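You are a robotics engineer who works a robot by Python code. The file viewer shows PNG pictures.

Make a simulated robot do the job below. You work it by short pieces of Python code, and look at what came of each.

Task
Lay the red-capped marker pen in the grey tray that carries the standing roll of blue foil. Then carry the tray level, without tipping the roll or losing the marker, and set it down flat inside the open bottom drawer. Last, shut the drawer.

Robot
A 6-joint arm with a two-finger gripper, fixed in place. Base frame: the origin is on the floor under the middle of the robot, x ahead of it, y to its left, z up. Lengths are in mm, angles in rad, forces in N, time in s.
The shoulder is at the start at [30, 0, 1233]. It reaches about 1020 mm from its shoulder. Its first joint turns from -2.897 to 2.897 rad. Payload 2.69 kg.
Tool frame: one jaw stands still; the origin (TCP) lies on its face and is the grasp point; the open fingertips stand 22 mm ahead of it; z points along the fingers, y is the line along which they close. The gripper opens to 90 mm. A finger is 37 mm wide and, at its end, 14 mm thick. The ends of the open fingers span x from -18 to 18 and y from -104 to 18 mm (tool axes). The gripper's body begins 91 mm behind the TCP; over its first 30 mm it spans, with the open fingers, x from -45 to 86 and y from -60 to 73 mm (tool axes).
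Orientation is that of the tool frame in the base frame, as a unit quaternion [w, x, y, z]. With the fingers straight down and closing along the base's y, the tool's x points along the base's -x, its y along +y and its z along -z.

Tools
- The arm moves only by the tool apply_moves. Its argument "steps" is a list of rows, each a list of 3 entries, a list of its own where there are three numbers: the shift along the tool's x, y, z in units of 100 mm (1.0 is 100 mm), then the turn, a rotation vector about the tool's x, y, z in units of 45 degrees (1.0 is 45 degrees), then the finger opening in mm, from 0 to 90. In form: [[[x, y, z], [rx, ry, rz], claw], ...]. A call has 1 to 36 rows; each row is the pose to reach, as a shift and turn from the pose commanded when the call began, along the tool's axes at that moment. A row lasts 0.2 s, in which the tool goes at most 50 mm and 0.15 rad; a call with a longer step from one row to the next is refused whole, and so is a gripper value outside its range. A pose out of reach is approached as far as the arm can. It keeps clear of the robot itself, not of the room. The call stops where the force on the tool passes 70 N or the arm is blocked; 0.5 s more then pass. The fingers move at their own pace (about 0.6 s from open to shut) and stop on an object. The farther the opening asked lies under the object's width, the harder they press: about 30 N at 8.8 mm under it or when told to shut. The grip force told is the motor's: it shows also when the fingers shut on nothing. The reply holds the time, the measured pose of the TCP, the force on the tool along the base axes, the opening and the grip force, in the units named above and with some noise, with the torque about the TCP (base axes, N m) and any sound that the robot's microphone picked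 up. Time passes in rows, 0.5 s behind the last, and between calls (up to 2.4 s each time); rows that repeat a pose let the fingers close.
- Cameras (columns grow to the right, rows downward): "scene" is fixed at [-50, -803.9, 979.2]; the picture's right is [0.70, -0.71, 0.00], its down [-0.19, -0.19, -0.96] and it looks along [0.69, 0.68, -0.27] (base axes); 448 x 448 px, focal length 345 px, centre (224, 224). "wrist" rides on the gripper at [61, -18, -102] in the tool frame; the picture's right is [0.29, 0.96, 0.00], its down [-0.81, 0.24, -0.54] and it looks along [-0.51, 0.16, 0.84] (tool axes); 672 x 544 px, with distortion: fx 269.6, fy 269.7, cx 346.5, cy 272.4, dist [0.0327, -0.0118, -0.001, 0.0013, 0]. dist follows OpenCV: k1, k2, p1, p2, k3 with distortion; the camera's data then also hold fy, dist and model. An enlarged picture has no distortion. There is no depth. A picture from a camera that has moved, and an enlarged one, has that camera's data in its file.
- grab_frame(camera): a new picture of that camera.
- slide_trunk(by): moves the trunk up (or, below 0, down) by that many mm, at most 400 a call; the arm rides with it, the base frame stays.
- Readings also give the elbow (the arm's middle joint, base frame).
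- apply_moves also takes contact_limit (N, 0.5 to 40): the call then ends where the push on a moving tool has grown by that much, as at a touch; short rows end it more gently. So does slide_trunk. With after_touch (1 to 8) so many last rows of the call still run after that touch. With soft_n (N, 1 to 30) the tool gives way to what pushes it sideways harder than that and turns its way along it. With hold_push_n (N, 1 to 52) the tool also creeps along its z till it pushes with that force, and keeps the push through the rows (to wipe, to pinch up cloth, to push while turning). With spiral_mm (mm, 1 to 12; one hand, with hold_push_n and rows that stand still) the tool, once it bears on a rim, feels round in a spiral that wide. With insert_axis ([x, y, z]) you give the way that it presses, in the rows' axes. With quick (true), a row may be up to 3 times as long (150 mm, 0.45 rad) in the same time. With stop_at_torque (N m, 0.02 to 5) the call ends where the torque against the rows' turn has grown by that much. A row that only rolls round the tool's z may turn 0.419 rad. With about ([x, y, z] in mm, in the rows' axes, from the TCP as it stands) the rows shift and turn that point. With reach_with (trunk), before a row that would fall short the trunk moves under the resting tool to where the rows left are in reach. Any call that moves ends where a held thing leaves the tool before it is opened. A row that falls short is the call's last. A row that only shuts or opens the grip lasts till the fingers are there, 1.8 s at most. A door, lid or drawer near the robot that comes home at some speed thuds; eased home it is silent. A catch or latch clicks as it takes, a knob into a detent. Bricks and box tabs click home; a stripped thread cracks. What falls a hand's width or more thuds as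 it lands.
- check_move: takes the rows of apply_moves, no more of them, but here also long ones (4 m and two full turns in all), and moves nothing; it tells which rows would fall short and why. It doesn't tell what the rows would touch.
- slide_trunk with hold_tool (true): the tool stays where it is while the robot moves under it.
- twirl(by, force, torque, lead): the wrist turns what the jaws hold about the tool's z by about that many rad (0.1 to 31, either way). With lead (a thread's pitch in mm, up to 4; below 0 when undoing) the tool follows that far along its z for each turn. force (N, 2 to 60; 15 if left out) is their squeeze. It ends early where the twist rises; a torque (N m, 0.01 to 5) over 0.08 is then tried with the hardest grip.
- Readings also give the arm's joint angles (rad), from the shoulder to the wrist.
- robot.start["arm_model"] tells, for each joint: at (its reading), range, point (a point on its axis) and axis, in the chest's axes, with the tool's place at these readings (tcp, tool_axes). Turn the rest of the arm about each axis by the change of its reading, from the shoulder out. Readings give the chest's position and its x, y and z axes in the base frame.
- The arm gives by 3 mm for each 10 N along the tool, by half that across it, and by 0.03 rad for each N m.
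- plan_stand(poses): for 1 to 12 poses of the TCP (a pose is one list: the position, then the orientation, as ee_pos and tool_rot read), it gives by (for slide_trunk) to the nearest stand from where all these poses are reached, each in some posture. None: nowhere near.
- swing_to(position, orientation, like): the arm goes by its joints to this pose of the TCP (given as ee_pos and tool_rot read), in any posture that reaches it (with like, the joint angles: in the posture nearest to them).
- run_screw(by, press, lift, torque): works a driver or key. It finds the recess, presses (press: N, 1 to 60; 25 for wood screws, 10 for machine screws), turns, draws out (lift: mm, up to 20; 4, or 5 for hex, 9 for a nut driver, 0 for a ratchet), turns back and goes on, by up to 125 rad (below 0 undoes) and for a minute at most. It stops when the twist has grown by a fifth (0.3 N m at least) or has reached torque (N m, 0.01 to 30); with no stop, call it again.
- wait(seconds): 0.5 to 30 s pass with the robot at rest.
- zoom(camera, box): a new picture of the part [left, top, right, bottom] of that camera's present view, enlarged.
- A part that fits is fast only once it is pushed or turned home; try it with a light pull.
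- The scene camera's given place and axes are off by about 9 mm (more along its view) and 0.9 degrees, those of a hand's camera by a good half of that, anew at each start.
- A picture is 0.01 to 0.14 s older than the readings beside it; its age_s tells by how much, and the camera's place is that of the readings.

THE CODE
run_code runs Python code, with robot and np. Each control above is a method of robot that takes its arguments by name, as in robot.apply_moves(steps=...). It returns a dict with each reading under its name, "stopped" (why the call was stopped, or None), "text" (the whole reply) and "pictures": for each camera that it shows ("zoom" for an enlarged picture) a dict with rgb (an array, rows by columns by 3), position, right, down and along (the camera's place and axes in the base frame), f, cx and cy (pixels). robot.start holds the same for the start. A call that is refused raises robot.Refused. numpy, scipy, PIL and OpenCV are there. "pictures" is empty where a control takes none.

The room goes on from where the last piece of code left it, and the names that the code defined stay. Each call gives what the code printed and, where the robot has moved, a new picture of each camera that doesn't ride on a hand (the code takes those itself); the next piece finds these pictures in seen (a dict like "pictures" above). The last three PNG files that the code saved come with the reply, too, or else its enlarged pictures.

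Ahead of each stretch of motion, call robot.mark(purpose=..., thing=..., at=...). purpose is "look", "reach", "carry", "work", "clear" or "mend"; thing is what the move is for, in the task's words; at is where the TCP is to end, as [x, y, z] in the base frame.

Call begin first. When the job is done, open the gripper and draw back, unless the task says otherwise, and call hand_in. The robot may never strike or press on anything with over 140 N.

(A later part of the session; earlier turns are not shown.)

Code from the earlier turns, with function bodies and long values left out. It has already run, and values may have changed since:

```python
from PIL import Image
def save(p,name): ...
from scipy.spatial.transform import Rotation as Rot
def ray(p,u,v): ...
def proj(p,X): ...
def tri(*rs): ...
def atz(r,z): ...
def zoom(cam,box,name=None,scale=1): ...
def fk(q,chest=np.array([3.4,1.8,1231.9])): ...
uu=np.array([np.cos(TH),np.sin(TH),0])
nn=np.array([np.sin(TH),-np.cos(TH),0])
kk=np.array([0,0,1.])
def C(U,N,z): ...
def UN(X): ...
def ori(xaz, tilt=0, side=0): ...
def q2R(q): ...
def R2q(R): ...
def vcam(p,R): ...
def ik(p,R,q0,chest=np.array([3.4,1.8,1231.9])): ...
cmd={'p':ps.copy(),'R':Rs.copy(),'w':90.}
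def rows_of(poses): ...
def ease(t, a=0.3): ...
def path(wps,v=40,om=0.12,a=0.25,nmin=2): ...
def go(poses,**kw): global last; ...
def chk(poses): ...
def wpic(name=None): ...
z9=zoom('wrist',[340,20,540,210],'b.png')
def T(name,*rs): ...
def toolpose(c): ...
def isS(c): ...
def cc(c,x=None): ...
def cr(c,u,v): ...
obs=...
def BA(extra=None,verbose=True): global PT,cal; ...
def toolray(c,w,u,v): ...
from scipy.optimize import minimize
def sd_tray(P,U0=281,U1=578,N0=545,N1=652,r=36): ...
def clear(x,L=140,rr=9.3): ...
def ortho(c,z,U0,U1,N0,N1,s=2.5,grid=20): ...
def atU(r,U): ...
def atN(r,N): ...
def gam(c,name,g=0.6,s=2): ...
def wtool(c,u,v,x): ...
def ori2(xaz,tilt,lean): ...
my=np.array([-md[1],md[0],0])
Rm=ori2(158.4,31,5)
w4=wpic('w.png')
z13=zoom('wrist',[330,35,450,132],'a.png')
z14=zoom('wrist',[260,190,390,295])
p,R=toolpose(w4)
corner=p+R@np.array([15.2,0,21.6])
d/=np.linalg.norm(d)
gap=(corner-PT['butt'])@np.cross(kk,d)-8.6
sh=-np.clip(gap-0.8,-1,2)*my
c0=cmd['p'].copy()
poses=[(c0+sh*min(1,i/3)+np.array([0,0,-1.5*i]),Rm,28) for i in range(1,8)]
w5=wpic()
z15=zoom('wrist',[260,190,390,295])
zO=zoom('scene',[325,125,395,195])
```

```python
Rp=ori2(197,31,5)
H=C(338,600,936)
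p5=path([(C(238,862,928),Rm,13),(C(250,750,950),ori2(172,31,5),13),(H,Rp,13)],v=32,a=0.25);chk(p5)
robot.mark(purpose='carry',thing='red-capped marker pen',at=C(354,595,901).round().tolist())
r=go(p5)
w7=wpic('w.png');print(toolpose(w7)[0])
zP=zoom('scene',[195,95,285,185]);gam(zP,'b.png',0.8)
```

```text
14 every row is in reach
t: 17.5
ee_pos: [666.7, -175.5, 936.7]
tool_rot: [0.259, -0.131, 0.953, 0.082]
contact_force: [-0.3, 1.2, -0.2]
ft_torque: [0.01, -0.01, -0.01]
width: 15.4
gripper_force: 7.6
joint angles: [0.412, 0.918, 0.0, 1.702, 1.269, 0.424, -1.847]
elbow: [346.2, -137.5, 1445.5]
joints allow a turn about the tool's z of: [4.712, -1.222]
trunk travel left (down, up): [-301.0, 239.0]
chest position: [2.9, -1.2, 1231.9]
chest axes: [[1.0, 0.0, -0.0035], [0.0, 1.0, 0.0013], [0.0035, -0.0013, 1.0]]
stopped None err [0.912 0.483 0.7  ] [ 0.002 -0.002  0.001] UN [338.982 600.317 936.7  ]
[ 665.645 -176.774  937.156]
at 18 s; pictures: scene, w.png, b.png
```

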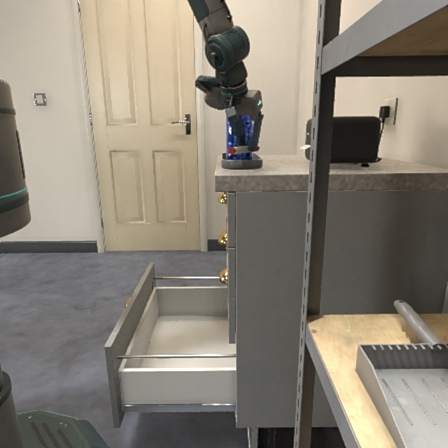

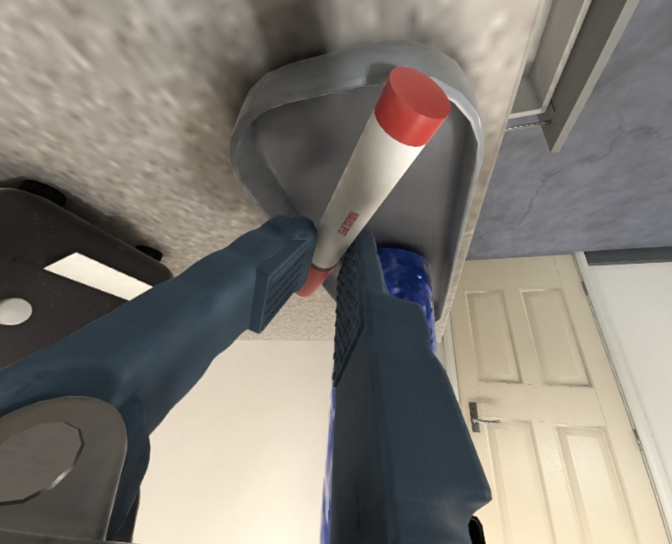

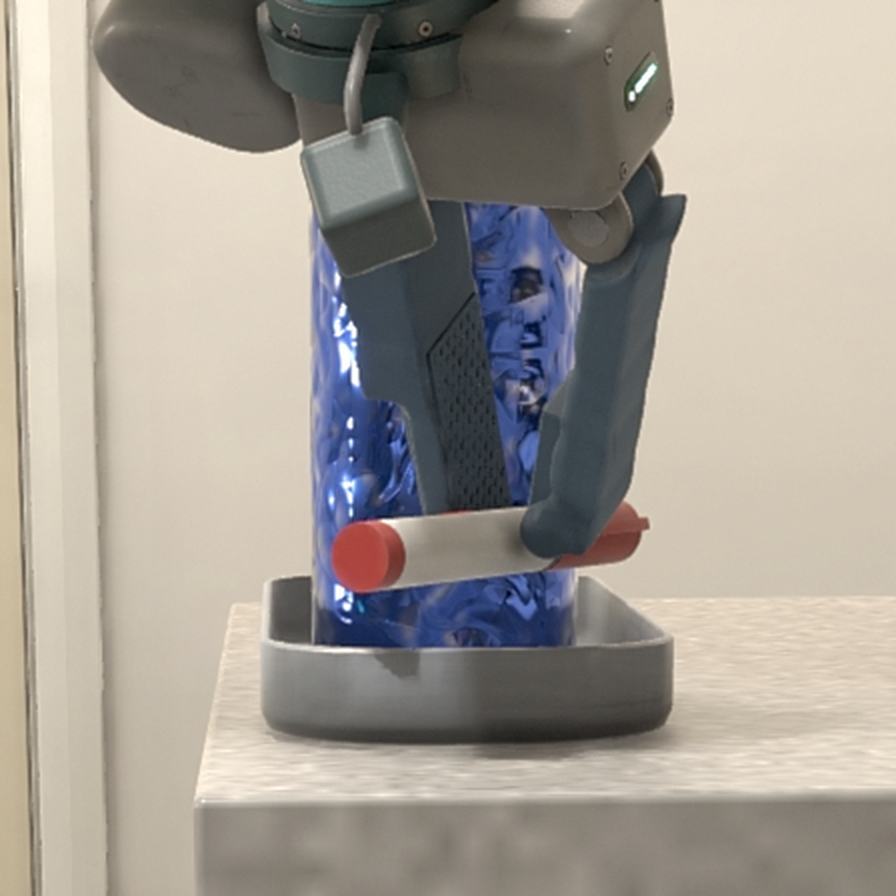

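```python
z16=zoom('wrist',[355,55,475,152],'a.png')
z17=zoom('wrist',[260,200,390,305]);gam(z17,'b.png',0.7,1)
z18=zoom('wrist',[200,20,520,340])
im=np.vstack([ortho(z18,895.5,255,505,520,680,3.4),ortho(z9,895.5,255,505,520,680,3.4)]);Image.fromarray((255*(im/255.)**0.7).astype('uint8')).save('c.png')
```

```text
at 18 s; pictures: a.png, b.png, c.png
```

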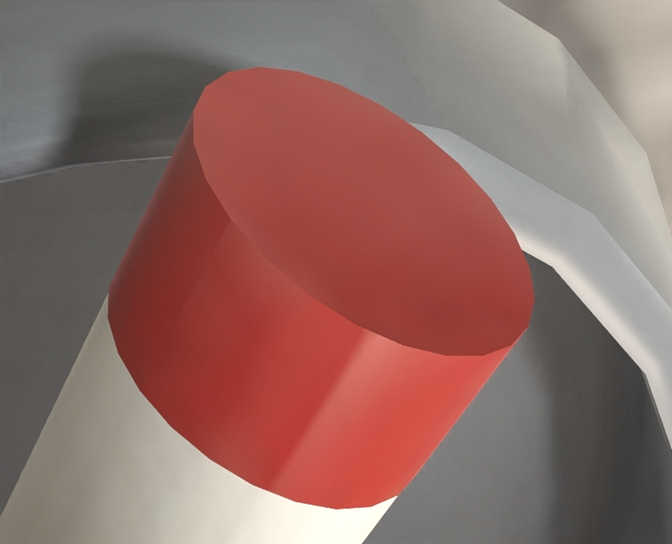

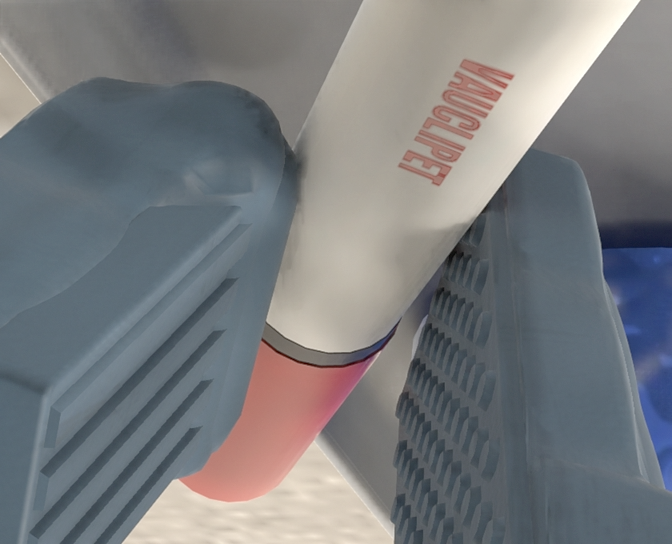

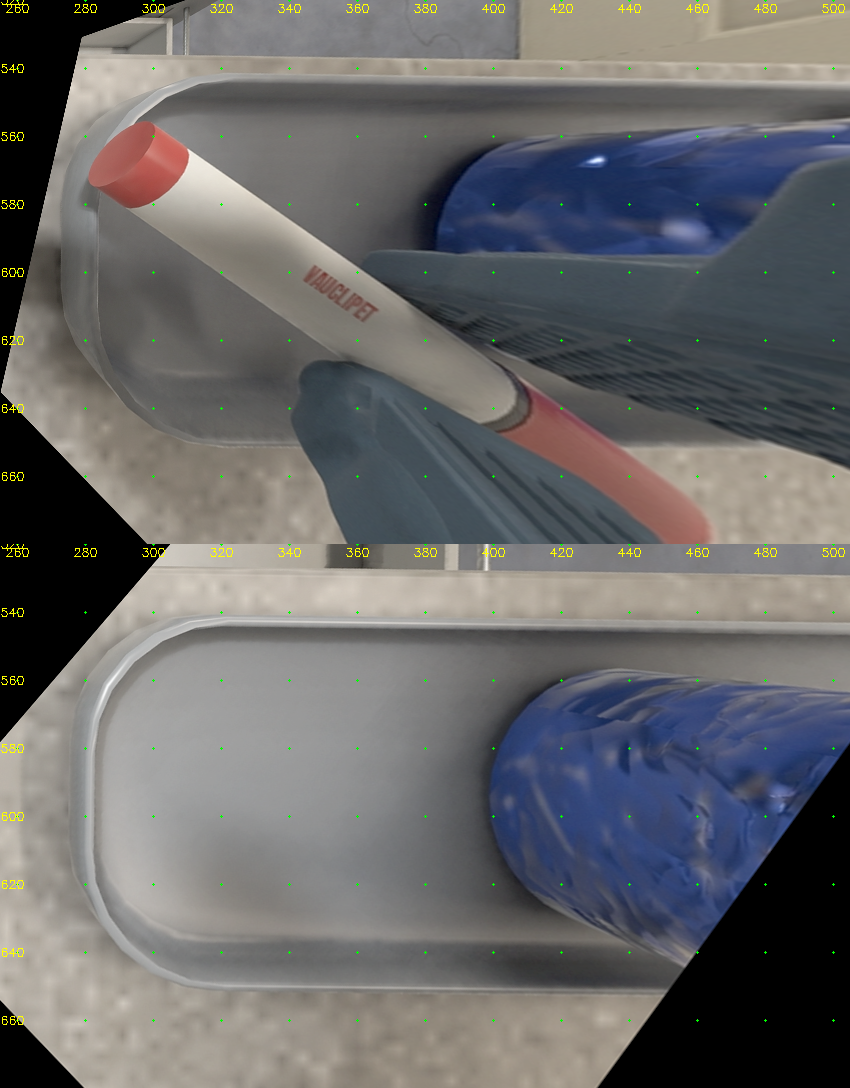

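```python
b=T('butt',cr(z16,364,212),cr(zP,362/2,557/2))
cl=T('capline',cr(z17,326,287),cr(zP,545/2,539/2))
tp=T('tip',cr(z17,236,452),cr(zP,616/2,533/2))
d=(cl-b)/np.linalg.norm(cl-b);print(np.linalg.norm(cl-b),np.linalg.norm(tp-b),'angle',np.degrees(np.arctan2(d@nn,d@uu)),np.degrees(np.arcsin(d[2])))
d2=(tp-b)/np.linalg.norm(tp-b);print('angle',np.degrees(np.arctan2(d2@nn,d2@uu)),np.degrees(np.arcsin(d2[2])))
print('roll base',[UN(atz(cr(w7,*q),z)).round().tolist() for z in(874,878) for q in [(385,247),(410,249),(428,260)]])
def sd_tray(P,U0=283,U1=577,N0=545,N1=649.5,r=36):
    c=np.array([(U0+U1)/2,(N0+N1)/2]);h=np.array([(U1-U0)/2-r,(N1-N0)/2-r]);q=np.abs(P-c)-h
    return r-(np.linalg.norm(np.maximum(q,0),axis=-1)+np.minimum(q.max(-1),0))
r_=min((minimize(lambda x:-clear(x,141,8.8),[355+np.random.randn()*3,598+np.random.randn()*3,.5],method='Nelder-Mead') for _ in range(10)),key=lambda r:r.fun);print(r_.x,np.degrees(r_.x[2]),-r_.fun)
# bulge on +y side
p,R=toolpose(w7)
for q in [(95,35),(150,115),(260,152)]:
    o,dd=toolray(zP,w7,*q);print(q,[(o+dd*(x-o[0])/dd[0]).round().tolist() for x in (25,0)])
```

```text
butt [ 598.3 -197.7  919.3] [0.3, 0.3] [275.4 566.7 919.3]
capline [ 688.6 -179.5  918. ] [1.2, 1.2] [351.4 618.8 918. ]
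tip [ 734.3 -168.4  917.8] [0.2, 0.2] [391.2 643.8 917.8]
92.07668382984406 139.0478268428838 angle 34.43322203121914 -0.7900312351758156
angle 33.65698745584335 -0.6040612570562157
roll base [[417.0, 593.0, 874.0], [423.0, 574.0, 874.0], [443.0, 560.0, 874.0], [410.0, 592.0, 878.0], [416.0, 573.0, 878.0], [435.0, 560.0, 878.0]]
[353.755 601.504   0.533] 30.539028660231207 4.594008189020656
(95, 35) [[25.0, 71.0, -134.0], [0.0, 88.0, -120.0]]
(150, 115) [[25.0, 60.0, -113.0], [-0.0, 77.0, -99.0]]
(260, 152) [[25.0, 31.0, -105.0], [0.0, 47.0, -90.0]]
at 18 s; pictures: none, as the robot has not moved
```

```python
cen=C(333.8,605.7,918.5);tgt=C(353.8,601.5,918.5);Rz=Rot.from_rotvec([0,0,np.radians(3.3)]).as_matrix()
pa=toolpose(w7)[0];dp=tgt+Rz@(pa-cen)-pa
Rp2=Rz@Rp;P2=cmd['p']+dp;print(UN(P2))
p6=path([(P2-10*kk,Rp2,13),(P2-27*kk,Rp2,13)],v=9,a=0.3)
r=go(p6)
c0=cmd['p'].copy()
r=go([(c0-1.5*i*kk,Rp2,13) for i in range(1,9)],contact_limit=2.5)
w8=wpic('w.png');print(toolpose(w8)[0])
zP2=zoom('scene',[195,95,285,185]);gam(zP2,'b.png',0.8)
```

```text
[357.692 595.605 936.   ]
t: 19.5
ee_pos: [678.4, -159.3, 909.6]
tool_rot: [0.259, -0.157, 0.949, 0.091]
contact_force: [-0.1, 0.3, -0.5]
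ft_torque: [0.0, 0.01, -0.02]
width: 15.4
gripper_force: 7.1
joint angles: [0.389, 0.986, 0.0, 1.648, 1.281, 0.443, -1.888]
elbow: [361.6, -134.6, 1421.9]
joints allow a turn about the tool's z of: [4.887, -1.047]
trunk travel left (down, up): [-301.0, 239.0]
chest position: [3.0, -1.1, 1232.0]
chest axes: [[1.0, 0.0, -0.0037], [0.0, 1.0, 0.0013], [0.0037, -0.0013, 1.0]]
stopped None err [ 2.034 -0.498  0.6  ] [ 0.007 -0.006 -0.001] UN [358.753 597.411 909.6  ]
t: 21.6
ee_pos: [677.5, -158.6, 900.0]
tool_rot: [0.259, -0.157, 0.949, 0.091]
contact_force: [0.5, 0.1, 1.4]
ft_torque: [-0.01, 0.03, -0.02]
width: 15.4
gripper_force: 6.5
joint angles: [0.387, 1.005, 0.0, 1.639, 1.304, 0.438, -1.913]
elbow: [367.3, -139.4, 1416.0]
joints allow a turn about the tool's z of: [4.887, -1.047]
trunk travel left (down, up): [-301.0, 239.0]
chest position: [2.9, -1.2, 1232.0]
chest axes: [[1.0, 0.0, -0.0035], [0.0, 1.0, 0.0013], [0.0035, -0.0013, 1.0]]
stopped in row 8: the force on the tool changed by as much as was asked; the commanded pose now lies on the row's line, as far along as the tool got
stopped stopped in row 8: the force on the tool changed by as much as was asked; the commanded pose now lies on the row's line, as far along as the tool got err [0. 0. 0.] [0. 0. 0.] UN [358.627 596.277 900.   ]
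[ 677.696 -159.906  901.028]
at 22 s; pictures: scene, w.png, b.png
```

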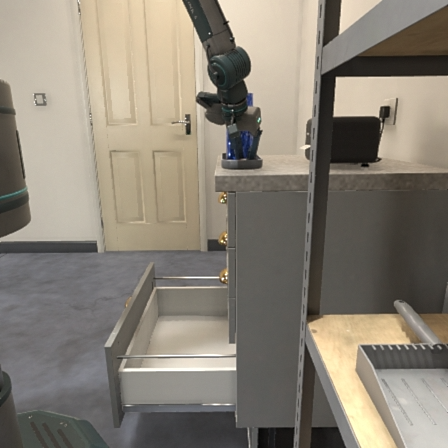

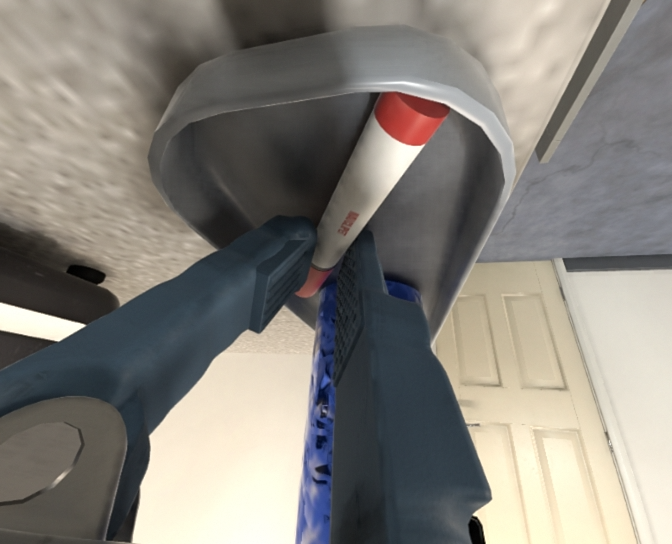

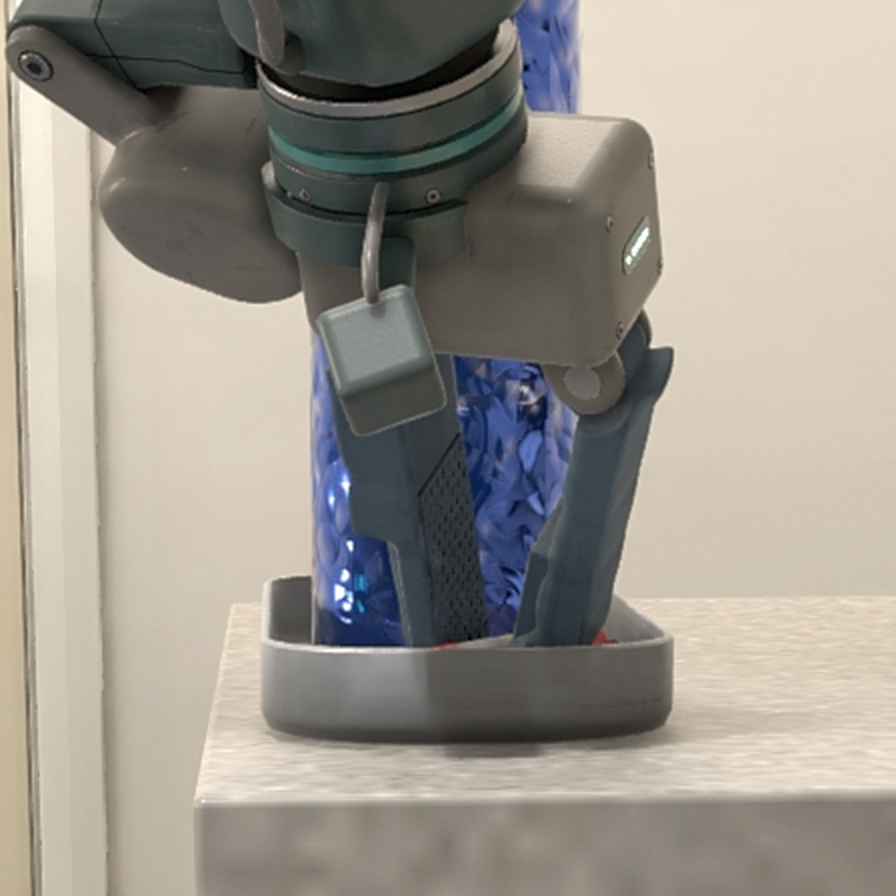

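```python
def box(x0,x1,y0,y1,z0,z1,s=4):
    return np.array(np.meshgrid(*[np.linspace(a,b,max(2,int(abs(b-a)/s)+1)) for a,b in((x0,x1),(y0,y1),(z0,z1))])).reshape(3,-1).T
def gripper(w):
    th=np.arcsin((48-w-9)/92);t=box(-18,18,-9,16,-5,101);t[:,1]*=-1
    t=np.c_[t[:,0],-48+t[:,1]*np.cos(th)+t[:,2]*np.sin(th),-84-t[:,1]*np.sin(th)+t[:,2]*np.cos(th)]
    a=np.linspace(0,2*np.pi,40);cyl=np.array([[40*np.cos(i),40*np.sin(i),z] for i in a for z in range(-215,-125,8)])
    return {'thumb':t,'plate':np.r_[box(-15.5,15.5,0,9,-30,22),box(-18,18,0,24,-91,-30)],'body':box(-26,26,-60,22,-160,-91),'wrist':cyl,'side':box(-45,45,15,115,-210,-91,6),'cam':box(40,86,-35,0,-135,-91)}
def rollclear(poses,c=C(448.7,597.5,0),top=1075):
    out={}
    for p,R,w in poses:
        for k,v in gripper(w).items():
            X=p+v@R.T;d=np.hypot(np.maximum(np.linalg.norm(X[:,:2]-c[:2],axis=1)-39.5,0),np.maximum(X[:,2]-top,0))
            out[k]=round(min(out.get(k,1e9),d.min()),1)
    return out
cmd['p']=c0-9.3*kk;cmd['R']=Rp2.copy()
print(cmd['p'],rollclear([(cmd['p'],Rp2,22)]))
a=atz(cr(z9,440,10),870);b=atz(cr(z9,638,540),870);print('counter edge',UN(a),UN(b))
print('edge w8',[UN(atz(cr(w7,*q),870)).round(1) for q in [(538,5),(510,110),(462,270)]])
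Rt=ori2(225.1,6,0)
TG=C(388,525,890.7)
print(rollclear([(TG,Rt,25)]),rollclear([(TG,Rt,3)],C(448.7,580,0)))
cmd['w']=22
p7=[(cmd['p'],Rp2,22)]+path([(cmd['p']+C(-2,-2,26),Rp2,22),(C(380,532,932),ori2(222,9,0.6),25),(C(388,525,912),Rt,25)],v=18,om=0.1,a=0.2)
print(rollclear(p7));chk(p7)
for p,R,w in p7:
    g=gripper(w);X=p+g['plate']@R.T;Y=p+g['thumb']@R.T;print(UN(X[X[:,2].argmin()]).round(),UN(Y[Y[:,2].argmin()]).round())
print(robot.plan_stand(poses=[C(388,392,205).tolist()+R2q(Rt)])['text'])
```

```text
[ 676.366 -158.802  899.7  ] {'thumb': np.float64(44.1), 'plate': np.float64(25.0), 'body': np.float64(70.6), 'wrist': np.float64(81.9), 'side': np.float64(51.8), 'cam': np.float64(130.0)}
counter edge [310.424 526.107 870.   ] [565.132 531.198 870.   ]
edge w8 [array([286.1, 528.1, 870. ]), array([321.1, 527.5, 870. ]), array([473. , 529.2, 870. ])]
{'thumb': np.float64(8.3), 'plate': np.float64(44.6), 'body': np.float64(7.2), 'wrist': np.float64(24.4), 'side': np.float64(51.2), 'cam': np.float64(77.3)} {'thumb': np.float64(8.6), 'plate': np.float64(30.1), 'body': np.float64(5.6), 'wrist': np.float64(13.1), 'side': np.float64(34.5), 'cam': np.float64(72.8)}
{'thumb': np.float64(8.3), 'plate': np.float64(25.0), 'body': np.float64(7.2), 'wrist': np.float64(24.4), 'side': np.float64(43.1), 'cam': np.float64(77.3)}
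12 every row is in reach
[357. 593. 873.] [334. 632. 871.]
[357. 593. 876.] [334. 631. 874.]
[356. 592. 892.] [333. 631. 890.]
[354. 590. 900.] [332. 629. 898.]
[353. 583. 902.] [333. 624. 902.]
[354. 571. 904.] [337. 615. 904.]
[357. 558. 905.] [342. 603. 907.]
[361. 545. 906.] [350. 592. 909.]
[366. 535. 907.] [357. 582. 910.]
[370. 529. 905.] [365. 577. 908.]
[374. 525. 891.] [370. 574. 895.]
[375. 525. 889.] [371. 573. 892.]
by: -300.0
at 22 s; pictures: scene
```

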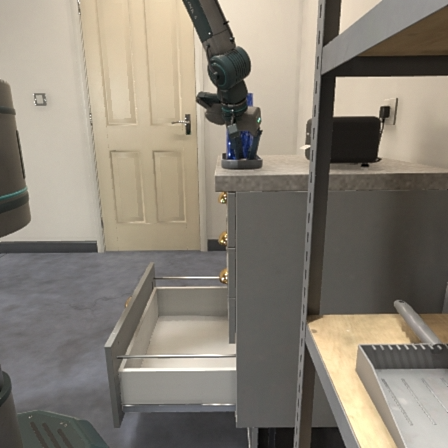

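```python
robot.mark(purpose='clear',thing='red-capped marker pen',at=cmd['p'].round().tolist())
r=go([(cmd['p'],Rp2,22)])
p7=path([(cmd['p']+C(-2,-2,26),Rp2,22),(C(379,532,932),ori2(222,9,0.6),25),(C(387,525,908),Rt,25)],v=15,om=0.1,a=0.2)
robot.mark(purpose='reach',thing='grey tray',at=TG.round().tolist())
r=go(p7)
w9=wpic('w.png');print(UN(toolpose(w9)[0]))
zQ=zoom('scene',[195,115,275,195]);gam(zQ,'b.png',0.8)
```

```text
t: 22.2
ee_pos: [677.2, -158.3, 899.9]
tool_rot: [0.258, -0.157, 0.949, 0.092]
contact_force: [-0.3, 0.6, 1.6]
mean force: [0.08, -0.52, 1.47]
ft_torque: [-0.01, 0.02, -0.01]
width: 21.9
gripper_force: 0.0
joint angles: [0.387, 1.005, 0.0, 1.639, 1.302, 0.438, -1.909]
elbow: [367.3, -139.4, 1416.0]
joints allow a turn about the tool's z of: [4.887, -1.047]
trunk travel left (down, up): [-301.0, 239.0]
chest position: [2.9, -1.2, 1231.9]
chest axes: [[1.0, 0.0, -0.0036], [0.0, 1.0, 0.0013], [0.0036, -0.0013, 1.0]]
stopped None err [0.834 0.502 0.2  ] [ 0.008 -0.004 -0.001] UN [358.633 595.853 899.9  ]
t: 24.9
ee_pos: [645.9, -88.3, 908.8]
tool_rot: [0.049, -0.382, 0.923, 0.02]
contact_force: [-0.5, -1.4, 0.4]
ft_torque: [-0.01, 0.01, 0.02]
width: 25.4
gripper_force: 0.1
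joint angles: [0.175, 0.962, 0.0, 1.566, 0.166, 0.553, -1.101]
elbow: [381.4, -62.5, 1433.3]
joints allow a turn about the tool's z of: [4.014, -1.92]
trunk travel left (down, up): [-301.0, 239.0]
chest position: [5.2, -1.6, 1232.4]
chest axes: [[1.0, 0.0, -0.0039], [0.0, 1.0, 0.0006], [0.0039, -0.0006, 1.0]]
stopped None err [-0.281  0.267  0.8  ] [ 0.    -0.001 -0.002] UN [386.996 524.612 908.8  ]
[386.023 525.327 909.928]
at 25 s; pictures: scene, w.png, b.png
```

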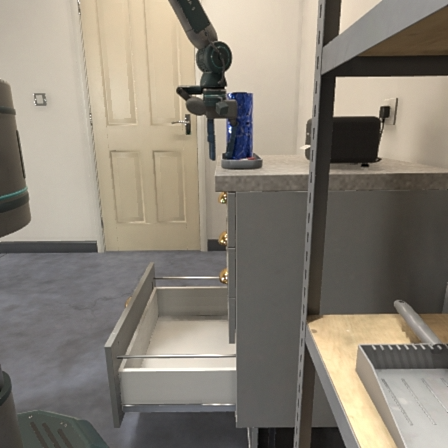

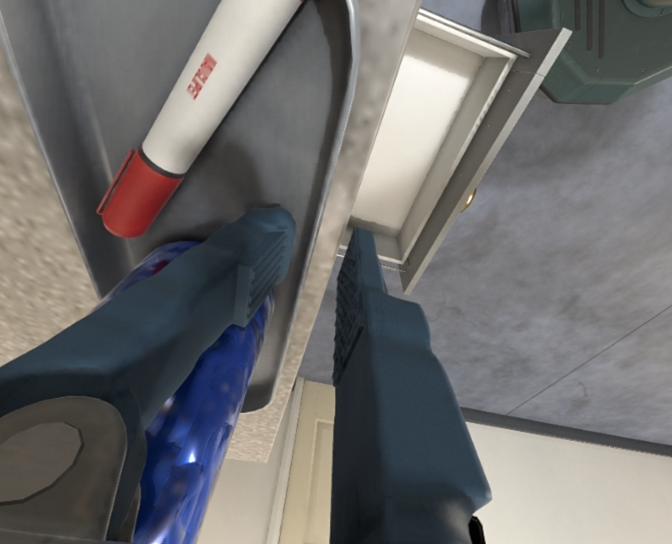

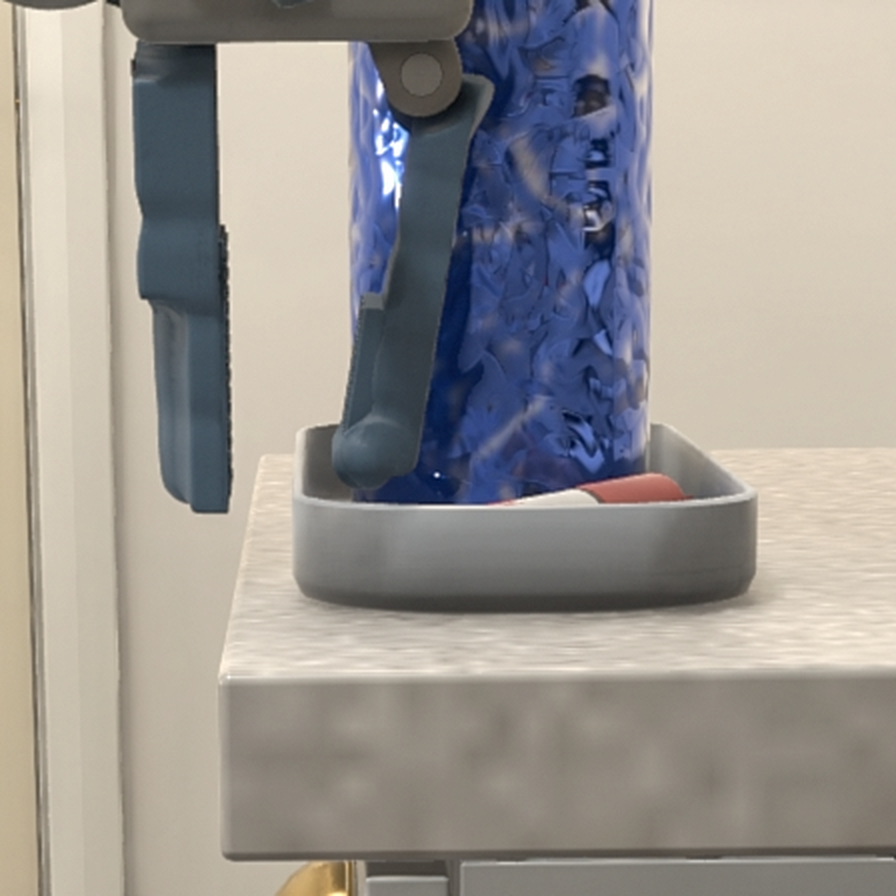

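```python
c0=cmd['p'].copy()
r=go([(c0+np.array([0,0,-19.3*s])+1.5*s*uu,Rt,25) for s in (0.15,0.38,0.62,0.83,0.95,1)],contact_limit=4)
if not r['stopped']:
    robot.mark(purpose='work',thing='grey tray',at=cmd['p'].round().tolist())
    r=go([(cmd['p'],Rt,w) for w in (21.8,18.6,15.4,12.2,9)])
w10=wpic('w.png');print(UN(toolpose(w10)[0]))
zQ=zoom('scene',[195,115,275,195]);gam(zQ,'b.png',0.8)
im=np.vstack([ortho(w9,895.5,300,600,500,680,2.8),ortho(w10,895.5,300,600,500,680,2.8)]);Image.fromarray((255*(im/255.)**0.7).astype('uint8')).save('c.png')
```

```text
t: 26.6
ee_pos: [648.6, -87.3, 893.8]
tool_rot: [0.05, -0.381, 0.923, 0.019]
contact_force: [0.1, -1.0, 1.7]
ft_torque: [0.0, 0.03, 0.02]
width: 25.4
gripper_force: 0.1
joint angles: [0.175, 0.995, 0.0, 1.548, 0.171, 0.539, -1.103]
elbow: [383.1, -63.0, 1419.8]
joints allow a turn about the tool's z of: [4.014, -1.92]
trunk travel left (down, up): [-301.0, 239.0]
chest position: [4.9, -1.7, 1232.4]
chest axes: [[1.0, 0.0, -0.0037], [0.0, 1.0, 0.0006], [0.0037, -0.0006, 1.0]]
stopped in row 6: the force on the tool changed by as much as was asked; the commanded pose now lies on the row's line, as far along as the tool got
stopped stopped in row 6: the force on the tool changed by as much as was asked; the commanded pose now lies on the row's line, as far along as the tool got err [0. 0. 0.] [0. 0. 0.] UN [389.595 525.851 893.8  ]
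[389.226 527.411 894.901]
at 27 s; pictures: scene, w.png, b.png, c.png
```

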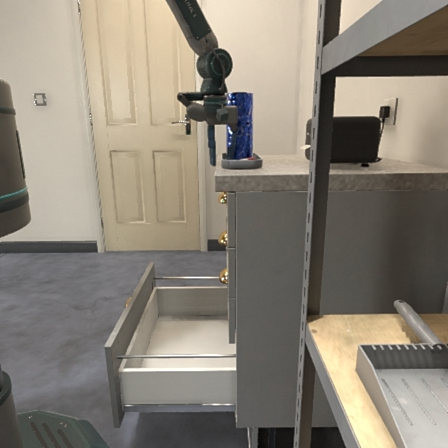

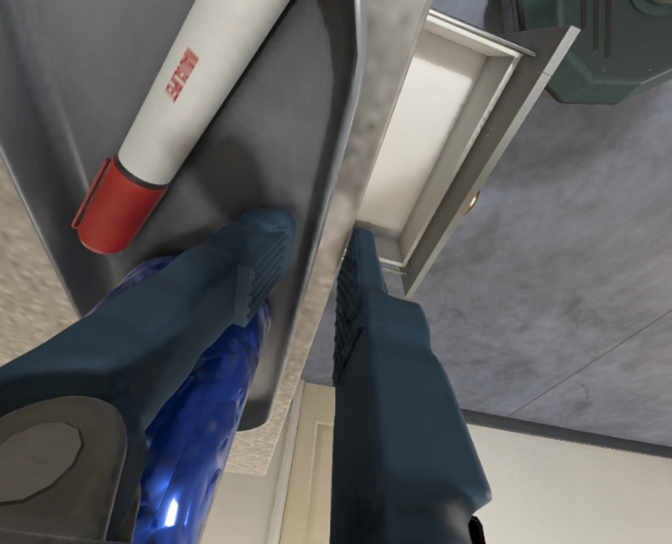

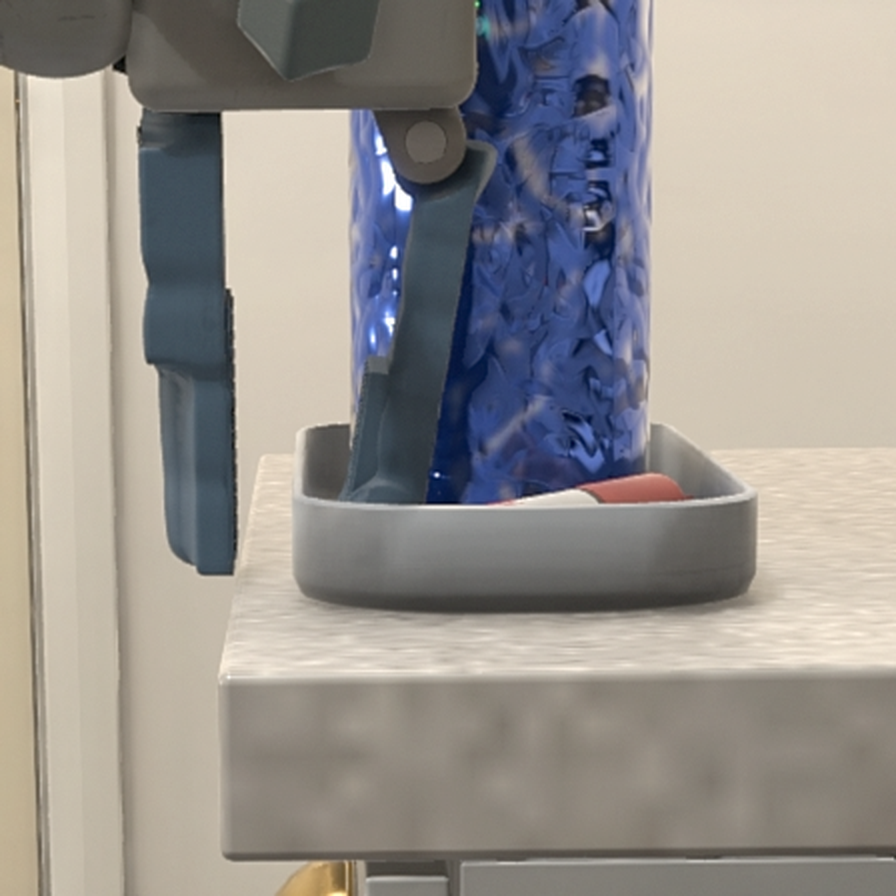

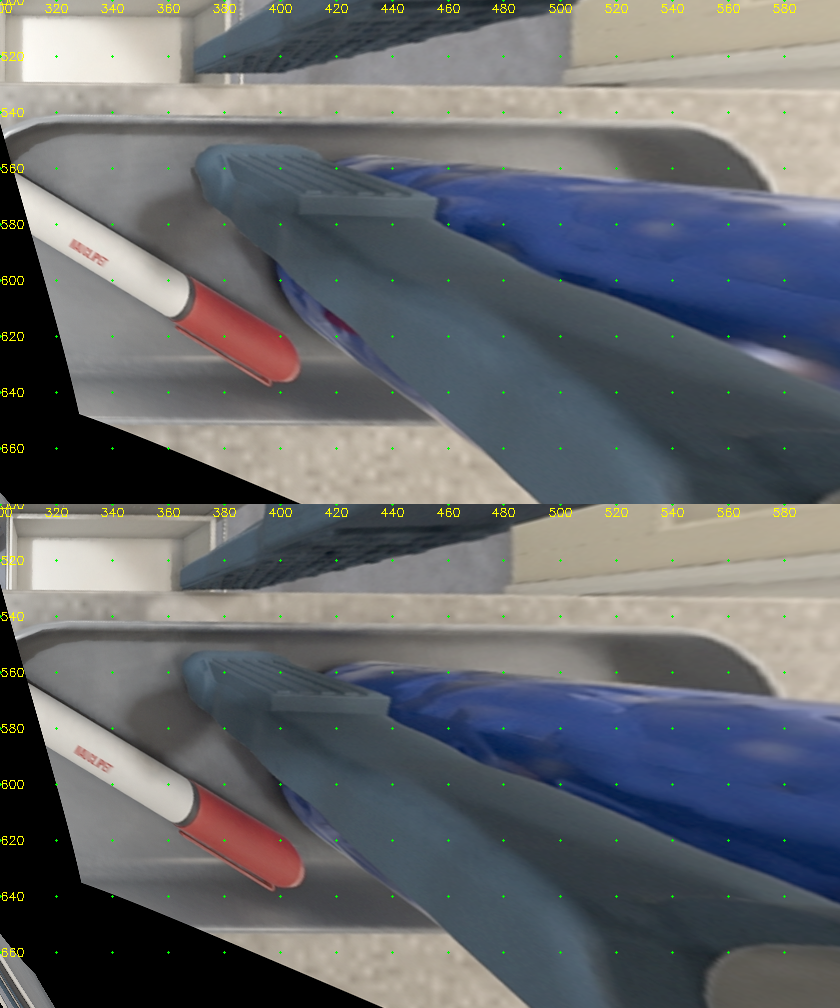

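```python
cmd['p']=c0+np.array([0,0,-15.6])+1.2*uu;cmd['R']=Rt.copy();c1=cmd['p'].copy()
r=go([(c1+C(0,-2.0,0.2),Rt,25),(c1+C(0,-2.7,-1),Rt,25),(c1+C(0,-2.7,-2.8),Rt,25),(c1+C(0,-2.7,-4.2),Rt,25)],contact_limit=5)
if not r['stopped']:
    robot.mark(purpose='work',thing='grey tray',at=cmd['p'].round().tolist())
    r=go([(cmd['p'],Rt,w) for w in (21.8,18.6,15.4,12.2,9)])
w10=wpic('w.png');print(UN(toolpose(w10)[0]))
zQ=zoom('scene',[195,115,275,195]);gam(zQ,'b.png',0.8)
im=np.vstack([ortho(w9,895.5,300,600,500,680,2.8),ortho(w10,895.5,300,600,500,680,2.8)]);Image.fromarray((255*(im/255.)**0.7).astype('uint8')).save('c.png')
```

```text
t: 27.5
ee_pos: [645.8, -86.9, 891.2]
tool_rot: [0.05, -0.383, 0.922, 0.02]
contact_force: [-0.2, -0.4, 3.5]
ft_torque: [-0.1, -0.05, 0.01]
width: 24.8
gripper_force: 0.1
joint angles: [0.171, 0.993, 0.0, 1.559, 0.173, 0.527, -1.105]
elbow: [385.1, -63.6, 1421.4]
joints allow a turn about the tool's z of: [4.014, -1.92]
trunk travel left (down, up): [-301.0, 239.0]
chest position: [4.9, -1.6, 1232.5]
chest axes: [[1.0, 0.0, -0.0036], [0.0, 1.0, 0.0006], [0.0036, -0.0006, 1.0]]
stopped None err [ 0.718 -1.075  3.   ] [ 0.001 -0.003  0.   ] UN [387.93  523.565 891.2  ]
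t: 28.9
ee_pos: [645.4, -83.9, 889.5]
tool_rot: [0.048, -0.384, 0.922, 0.022]
contact_force: [0.6, -1.0, -0.1]
mean force: [0.41, -0.3, 1.1]
ft_torque: [0.03, 0.04, 0.02]
width: 8.8
gripper_force: 1.2
joint angles: [0.171, 0.998, 0.0, 1.555, 0.173, 0.534, -1.107]
elbow: [387.4, -62.8, 1420.1]
joints allow a turn about the tool's z of: [4.014, -1.92]
trunk travel left (down, up): [-301.0, 239.0]
chest position: [5.3, -1.7, 1232.4]
chest axes: [[1.0, 0.0, -0.004], [0.0, 1.0, 0.0006], [0.004, -0.0006, 1.0]]
stopped None err [0.318 1.925 1.3  ] [0.003 0.002 0.002] UN [389.802 521.186 889.5  ]
[388.497 523.109 891.5  ]
at 29 s; pictures: scene, w.png, b.png, c.png
```

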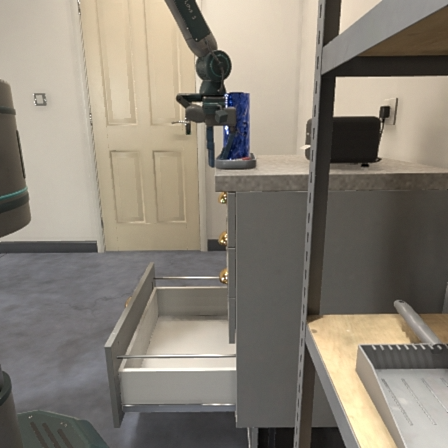

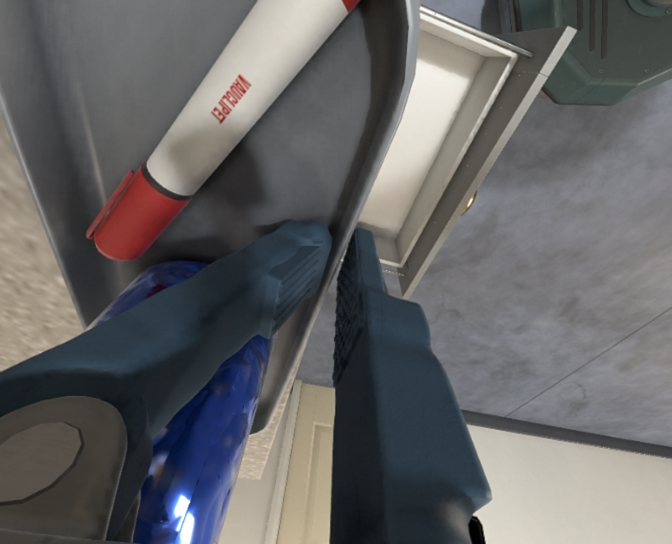

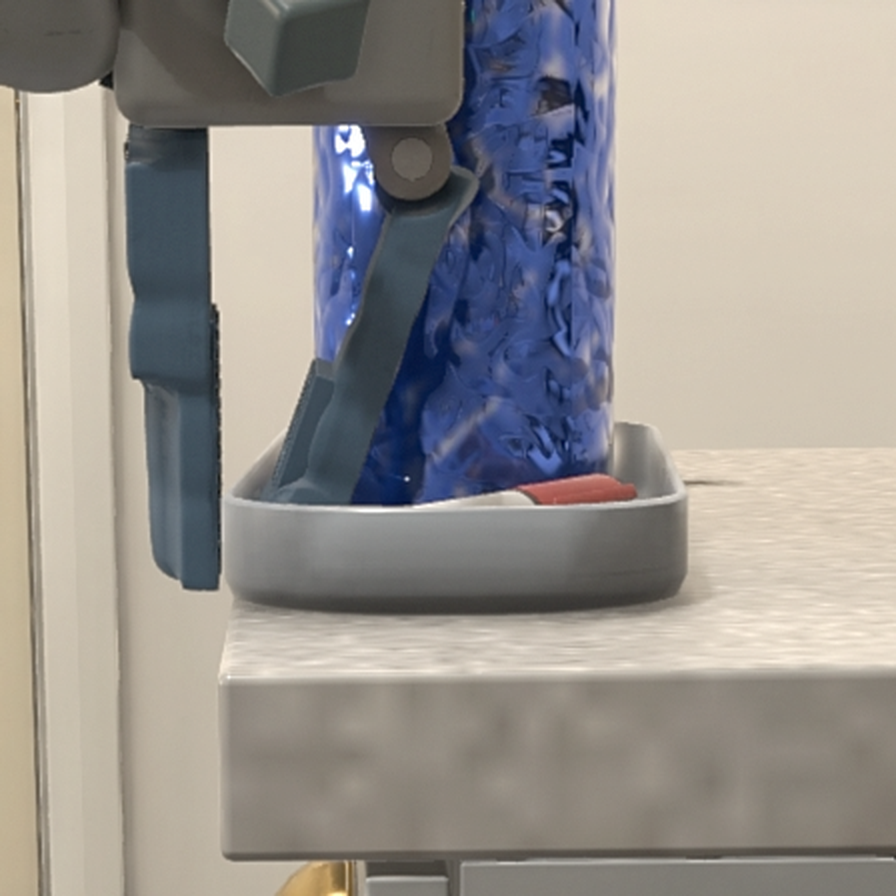

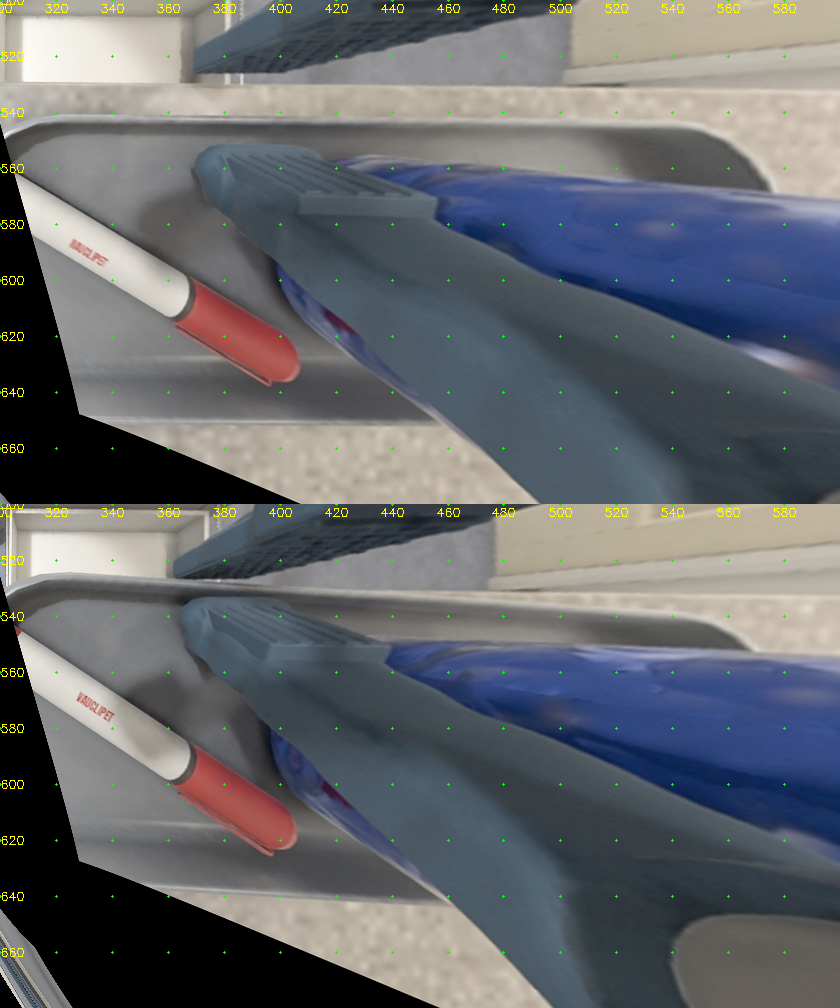

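```python
Rt2=ori2(222.3,6,0)
r=go([(cmd['p'],ori2(223.5,6,0),9),(cmd['p']+0.5*nn,Rt2,5.8),(cmd['p']+1*nn,Rt2,0),(cmd['p']+1*nn,Rt2,0)])
w11=wpic('w.png');print(UN(toolpose(w11)[0]))
zR=zoom('scene',[195,115,275,195]);gam(zR,'b.png',0.8)
z19=zoom('wrist',[260,190,390,295]);gam(z19,'a.png',0.6,1)
```

```text
t: 30.7
ee_pos: [646.7, -87.1, 889.5]
tool_rot: [0.046, -0.36, 0.932, 0.023]
contact_force: [-0.2, 0.2, -0.4]
ft_torque: [0.27, -0.12, -0.06]
width: 3.2
gripper_force: 26.7
joint angles: [0.171, 0.998, 0.0, 1.552, 0.166, 0.534, -1.047]
elbow: [387.4, -62.8, 1420.1]
joints allow a turn about the tool's z of: [4.014, -1.92]
trunk travel left (down, up): [-301.0, 239.0]
chest position: [5.4, -1.7, 1232.4]
chest axes: [[1.0, 0.0, -0.004], [0.0, 1.0, 0.0007], [0.004, -0.0007, 1.0]]
stopped None err [ 0.901 -0.578  1.3  ] [ 0.006  0.008 -0.001] UN [388.414 524.349 889.5  ]
[389.802 524.125 890.266]
at 31 s; pictures: scene, w.png, b.png, a.png
```

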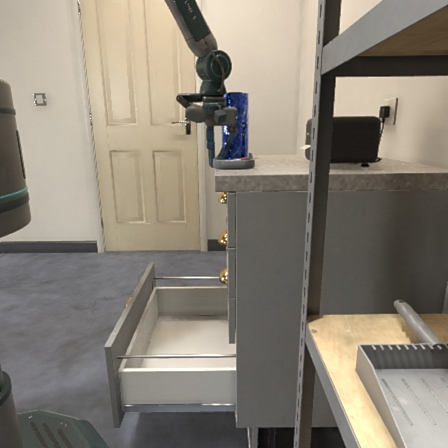

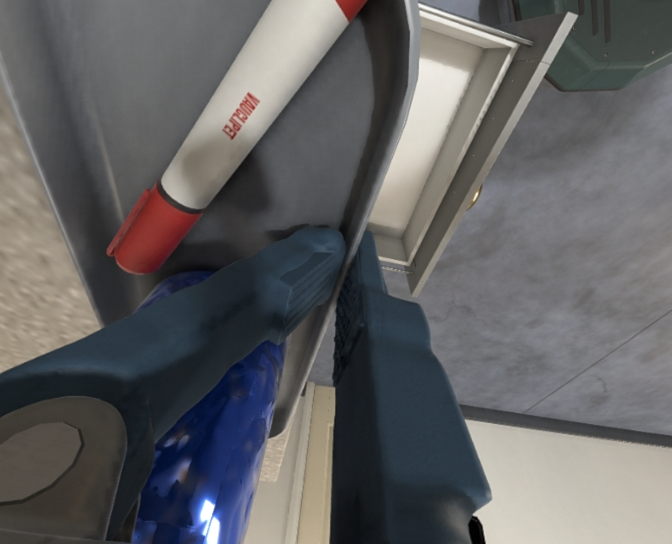

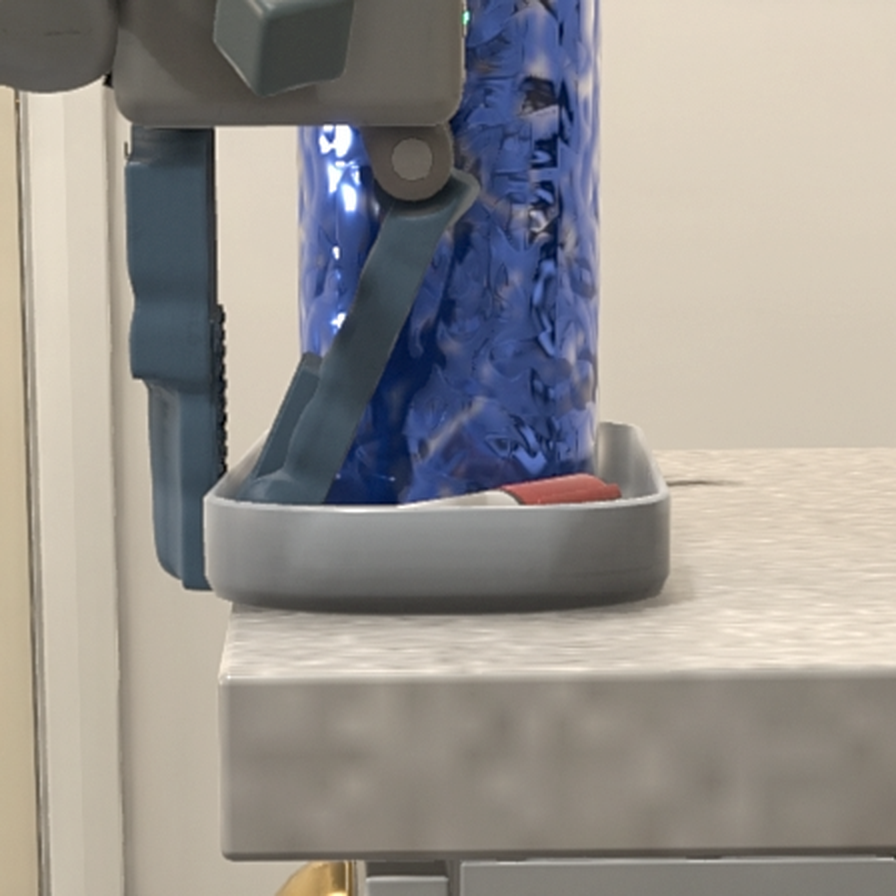

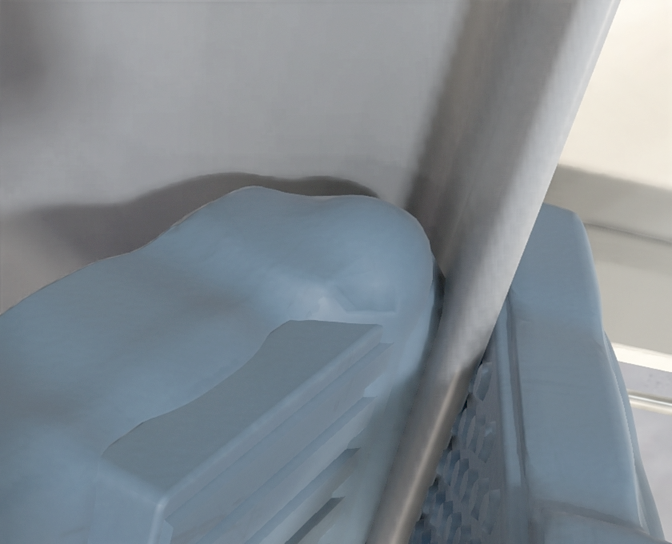

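```python
robot.mark(purpose='carry',thing='grey tray with the roll and marker',at=C(400,392,207).round().tolist())
zS0=zoom('scene',[185,75,295,185])
r=go(path([(cmd['p']+12*kk,Rt2,0)],v=2.5,a=0.3))
w12=wpic('w.png');print(UN(toolpose(w12)[0]))
zR=zoom('scene',[195,115,275,195]);gam(zR,'b.png',0.8)
zS1=zoom('scene',[185,75,295,185])
```

```text
t: 33.3
ee_pos: [648.4, -85.7, 901.9]
tool_rot: [0.048, -0.361, 0.931, 0.022]
contact_force: [-0.1, -0.2, -8.5]
ft_torque: [0.15, 0.54, 0.02]
width: 4.4
gripper_force: 27.7
joint angles: [0.171, 0.974, 0.0, 1.562, 0.166, 0.546, -1.049]
elbow: [383.1, -62.5, 1427.4]
joints allow a turn about the tool's z of: [4.014, -1.92]
trunk travel left (down, up): [-301.0, 239.0]
chest position: [6.7, -0.7, 1232.7]
chest axes: [[1.0, 0.0, -0.0046], [0.0, 1.0, 0.0007], [0.0046, -0.0007, 1.0]]
stopped None err [2.601 0.822 1.7  ] [0.005 0.004 0.002] UN [390.603 524.592 901.9  ]
[387.721 524.414 902.683]
at 33 s; pictures: scene, w.png, b.png
```

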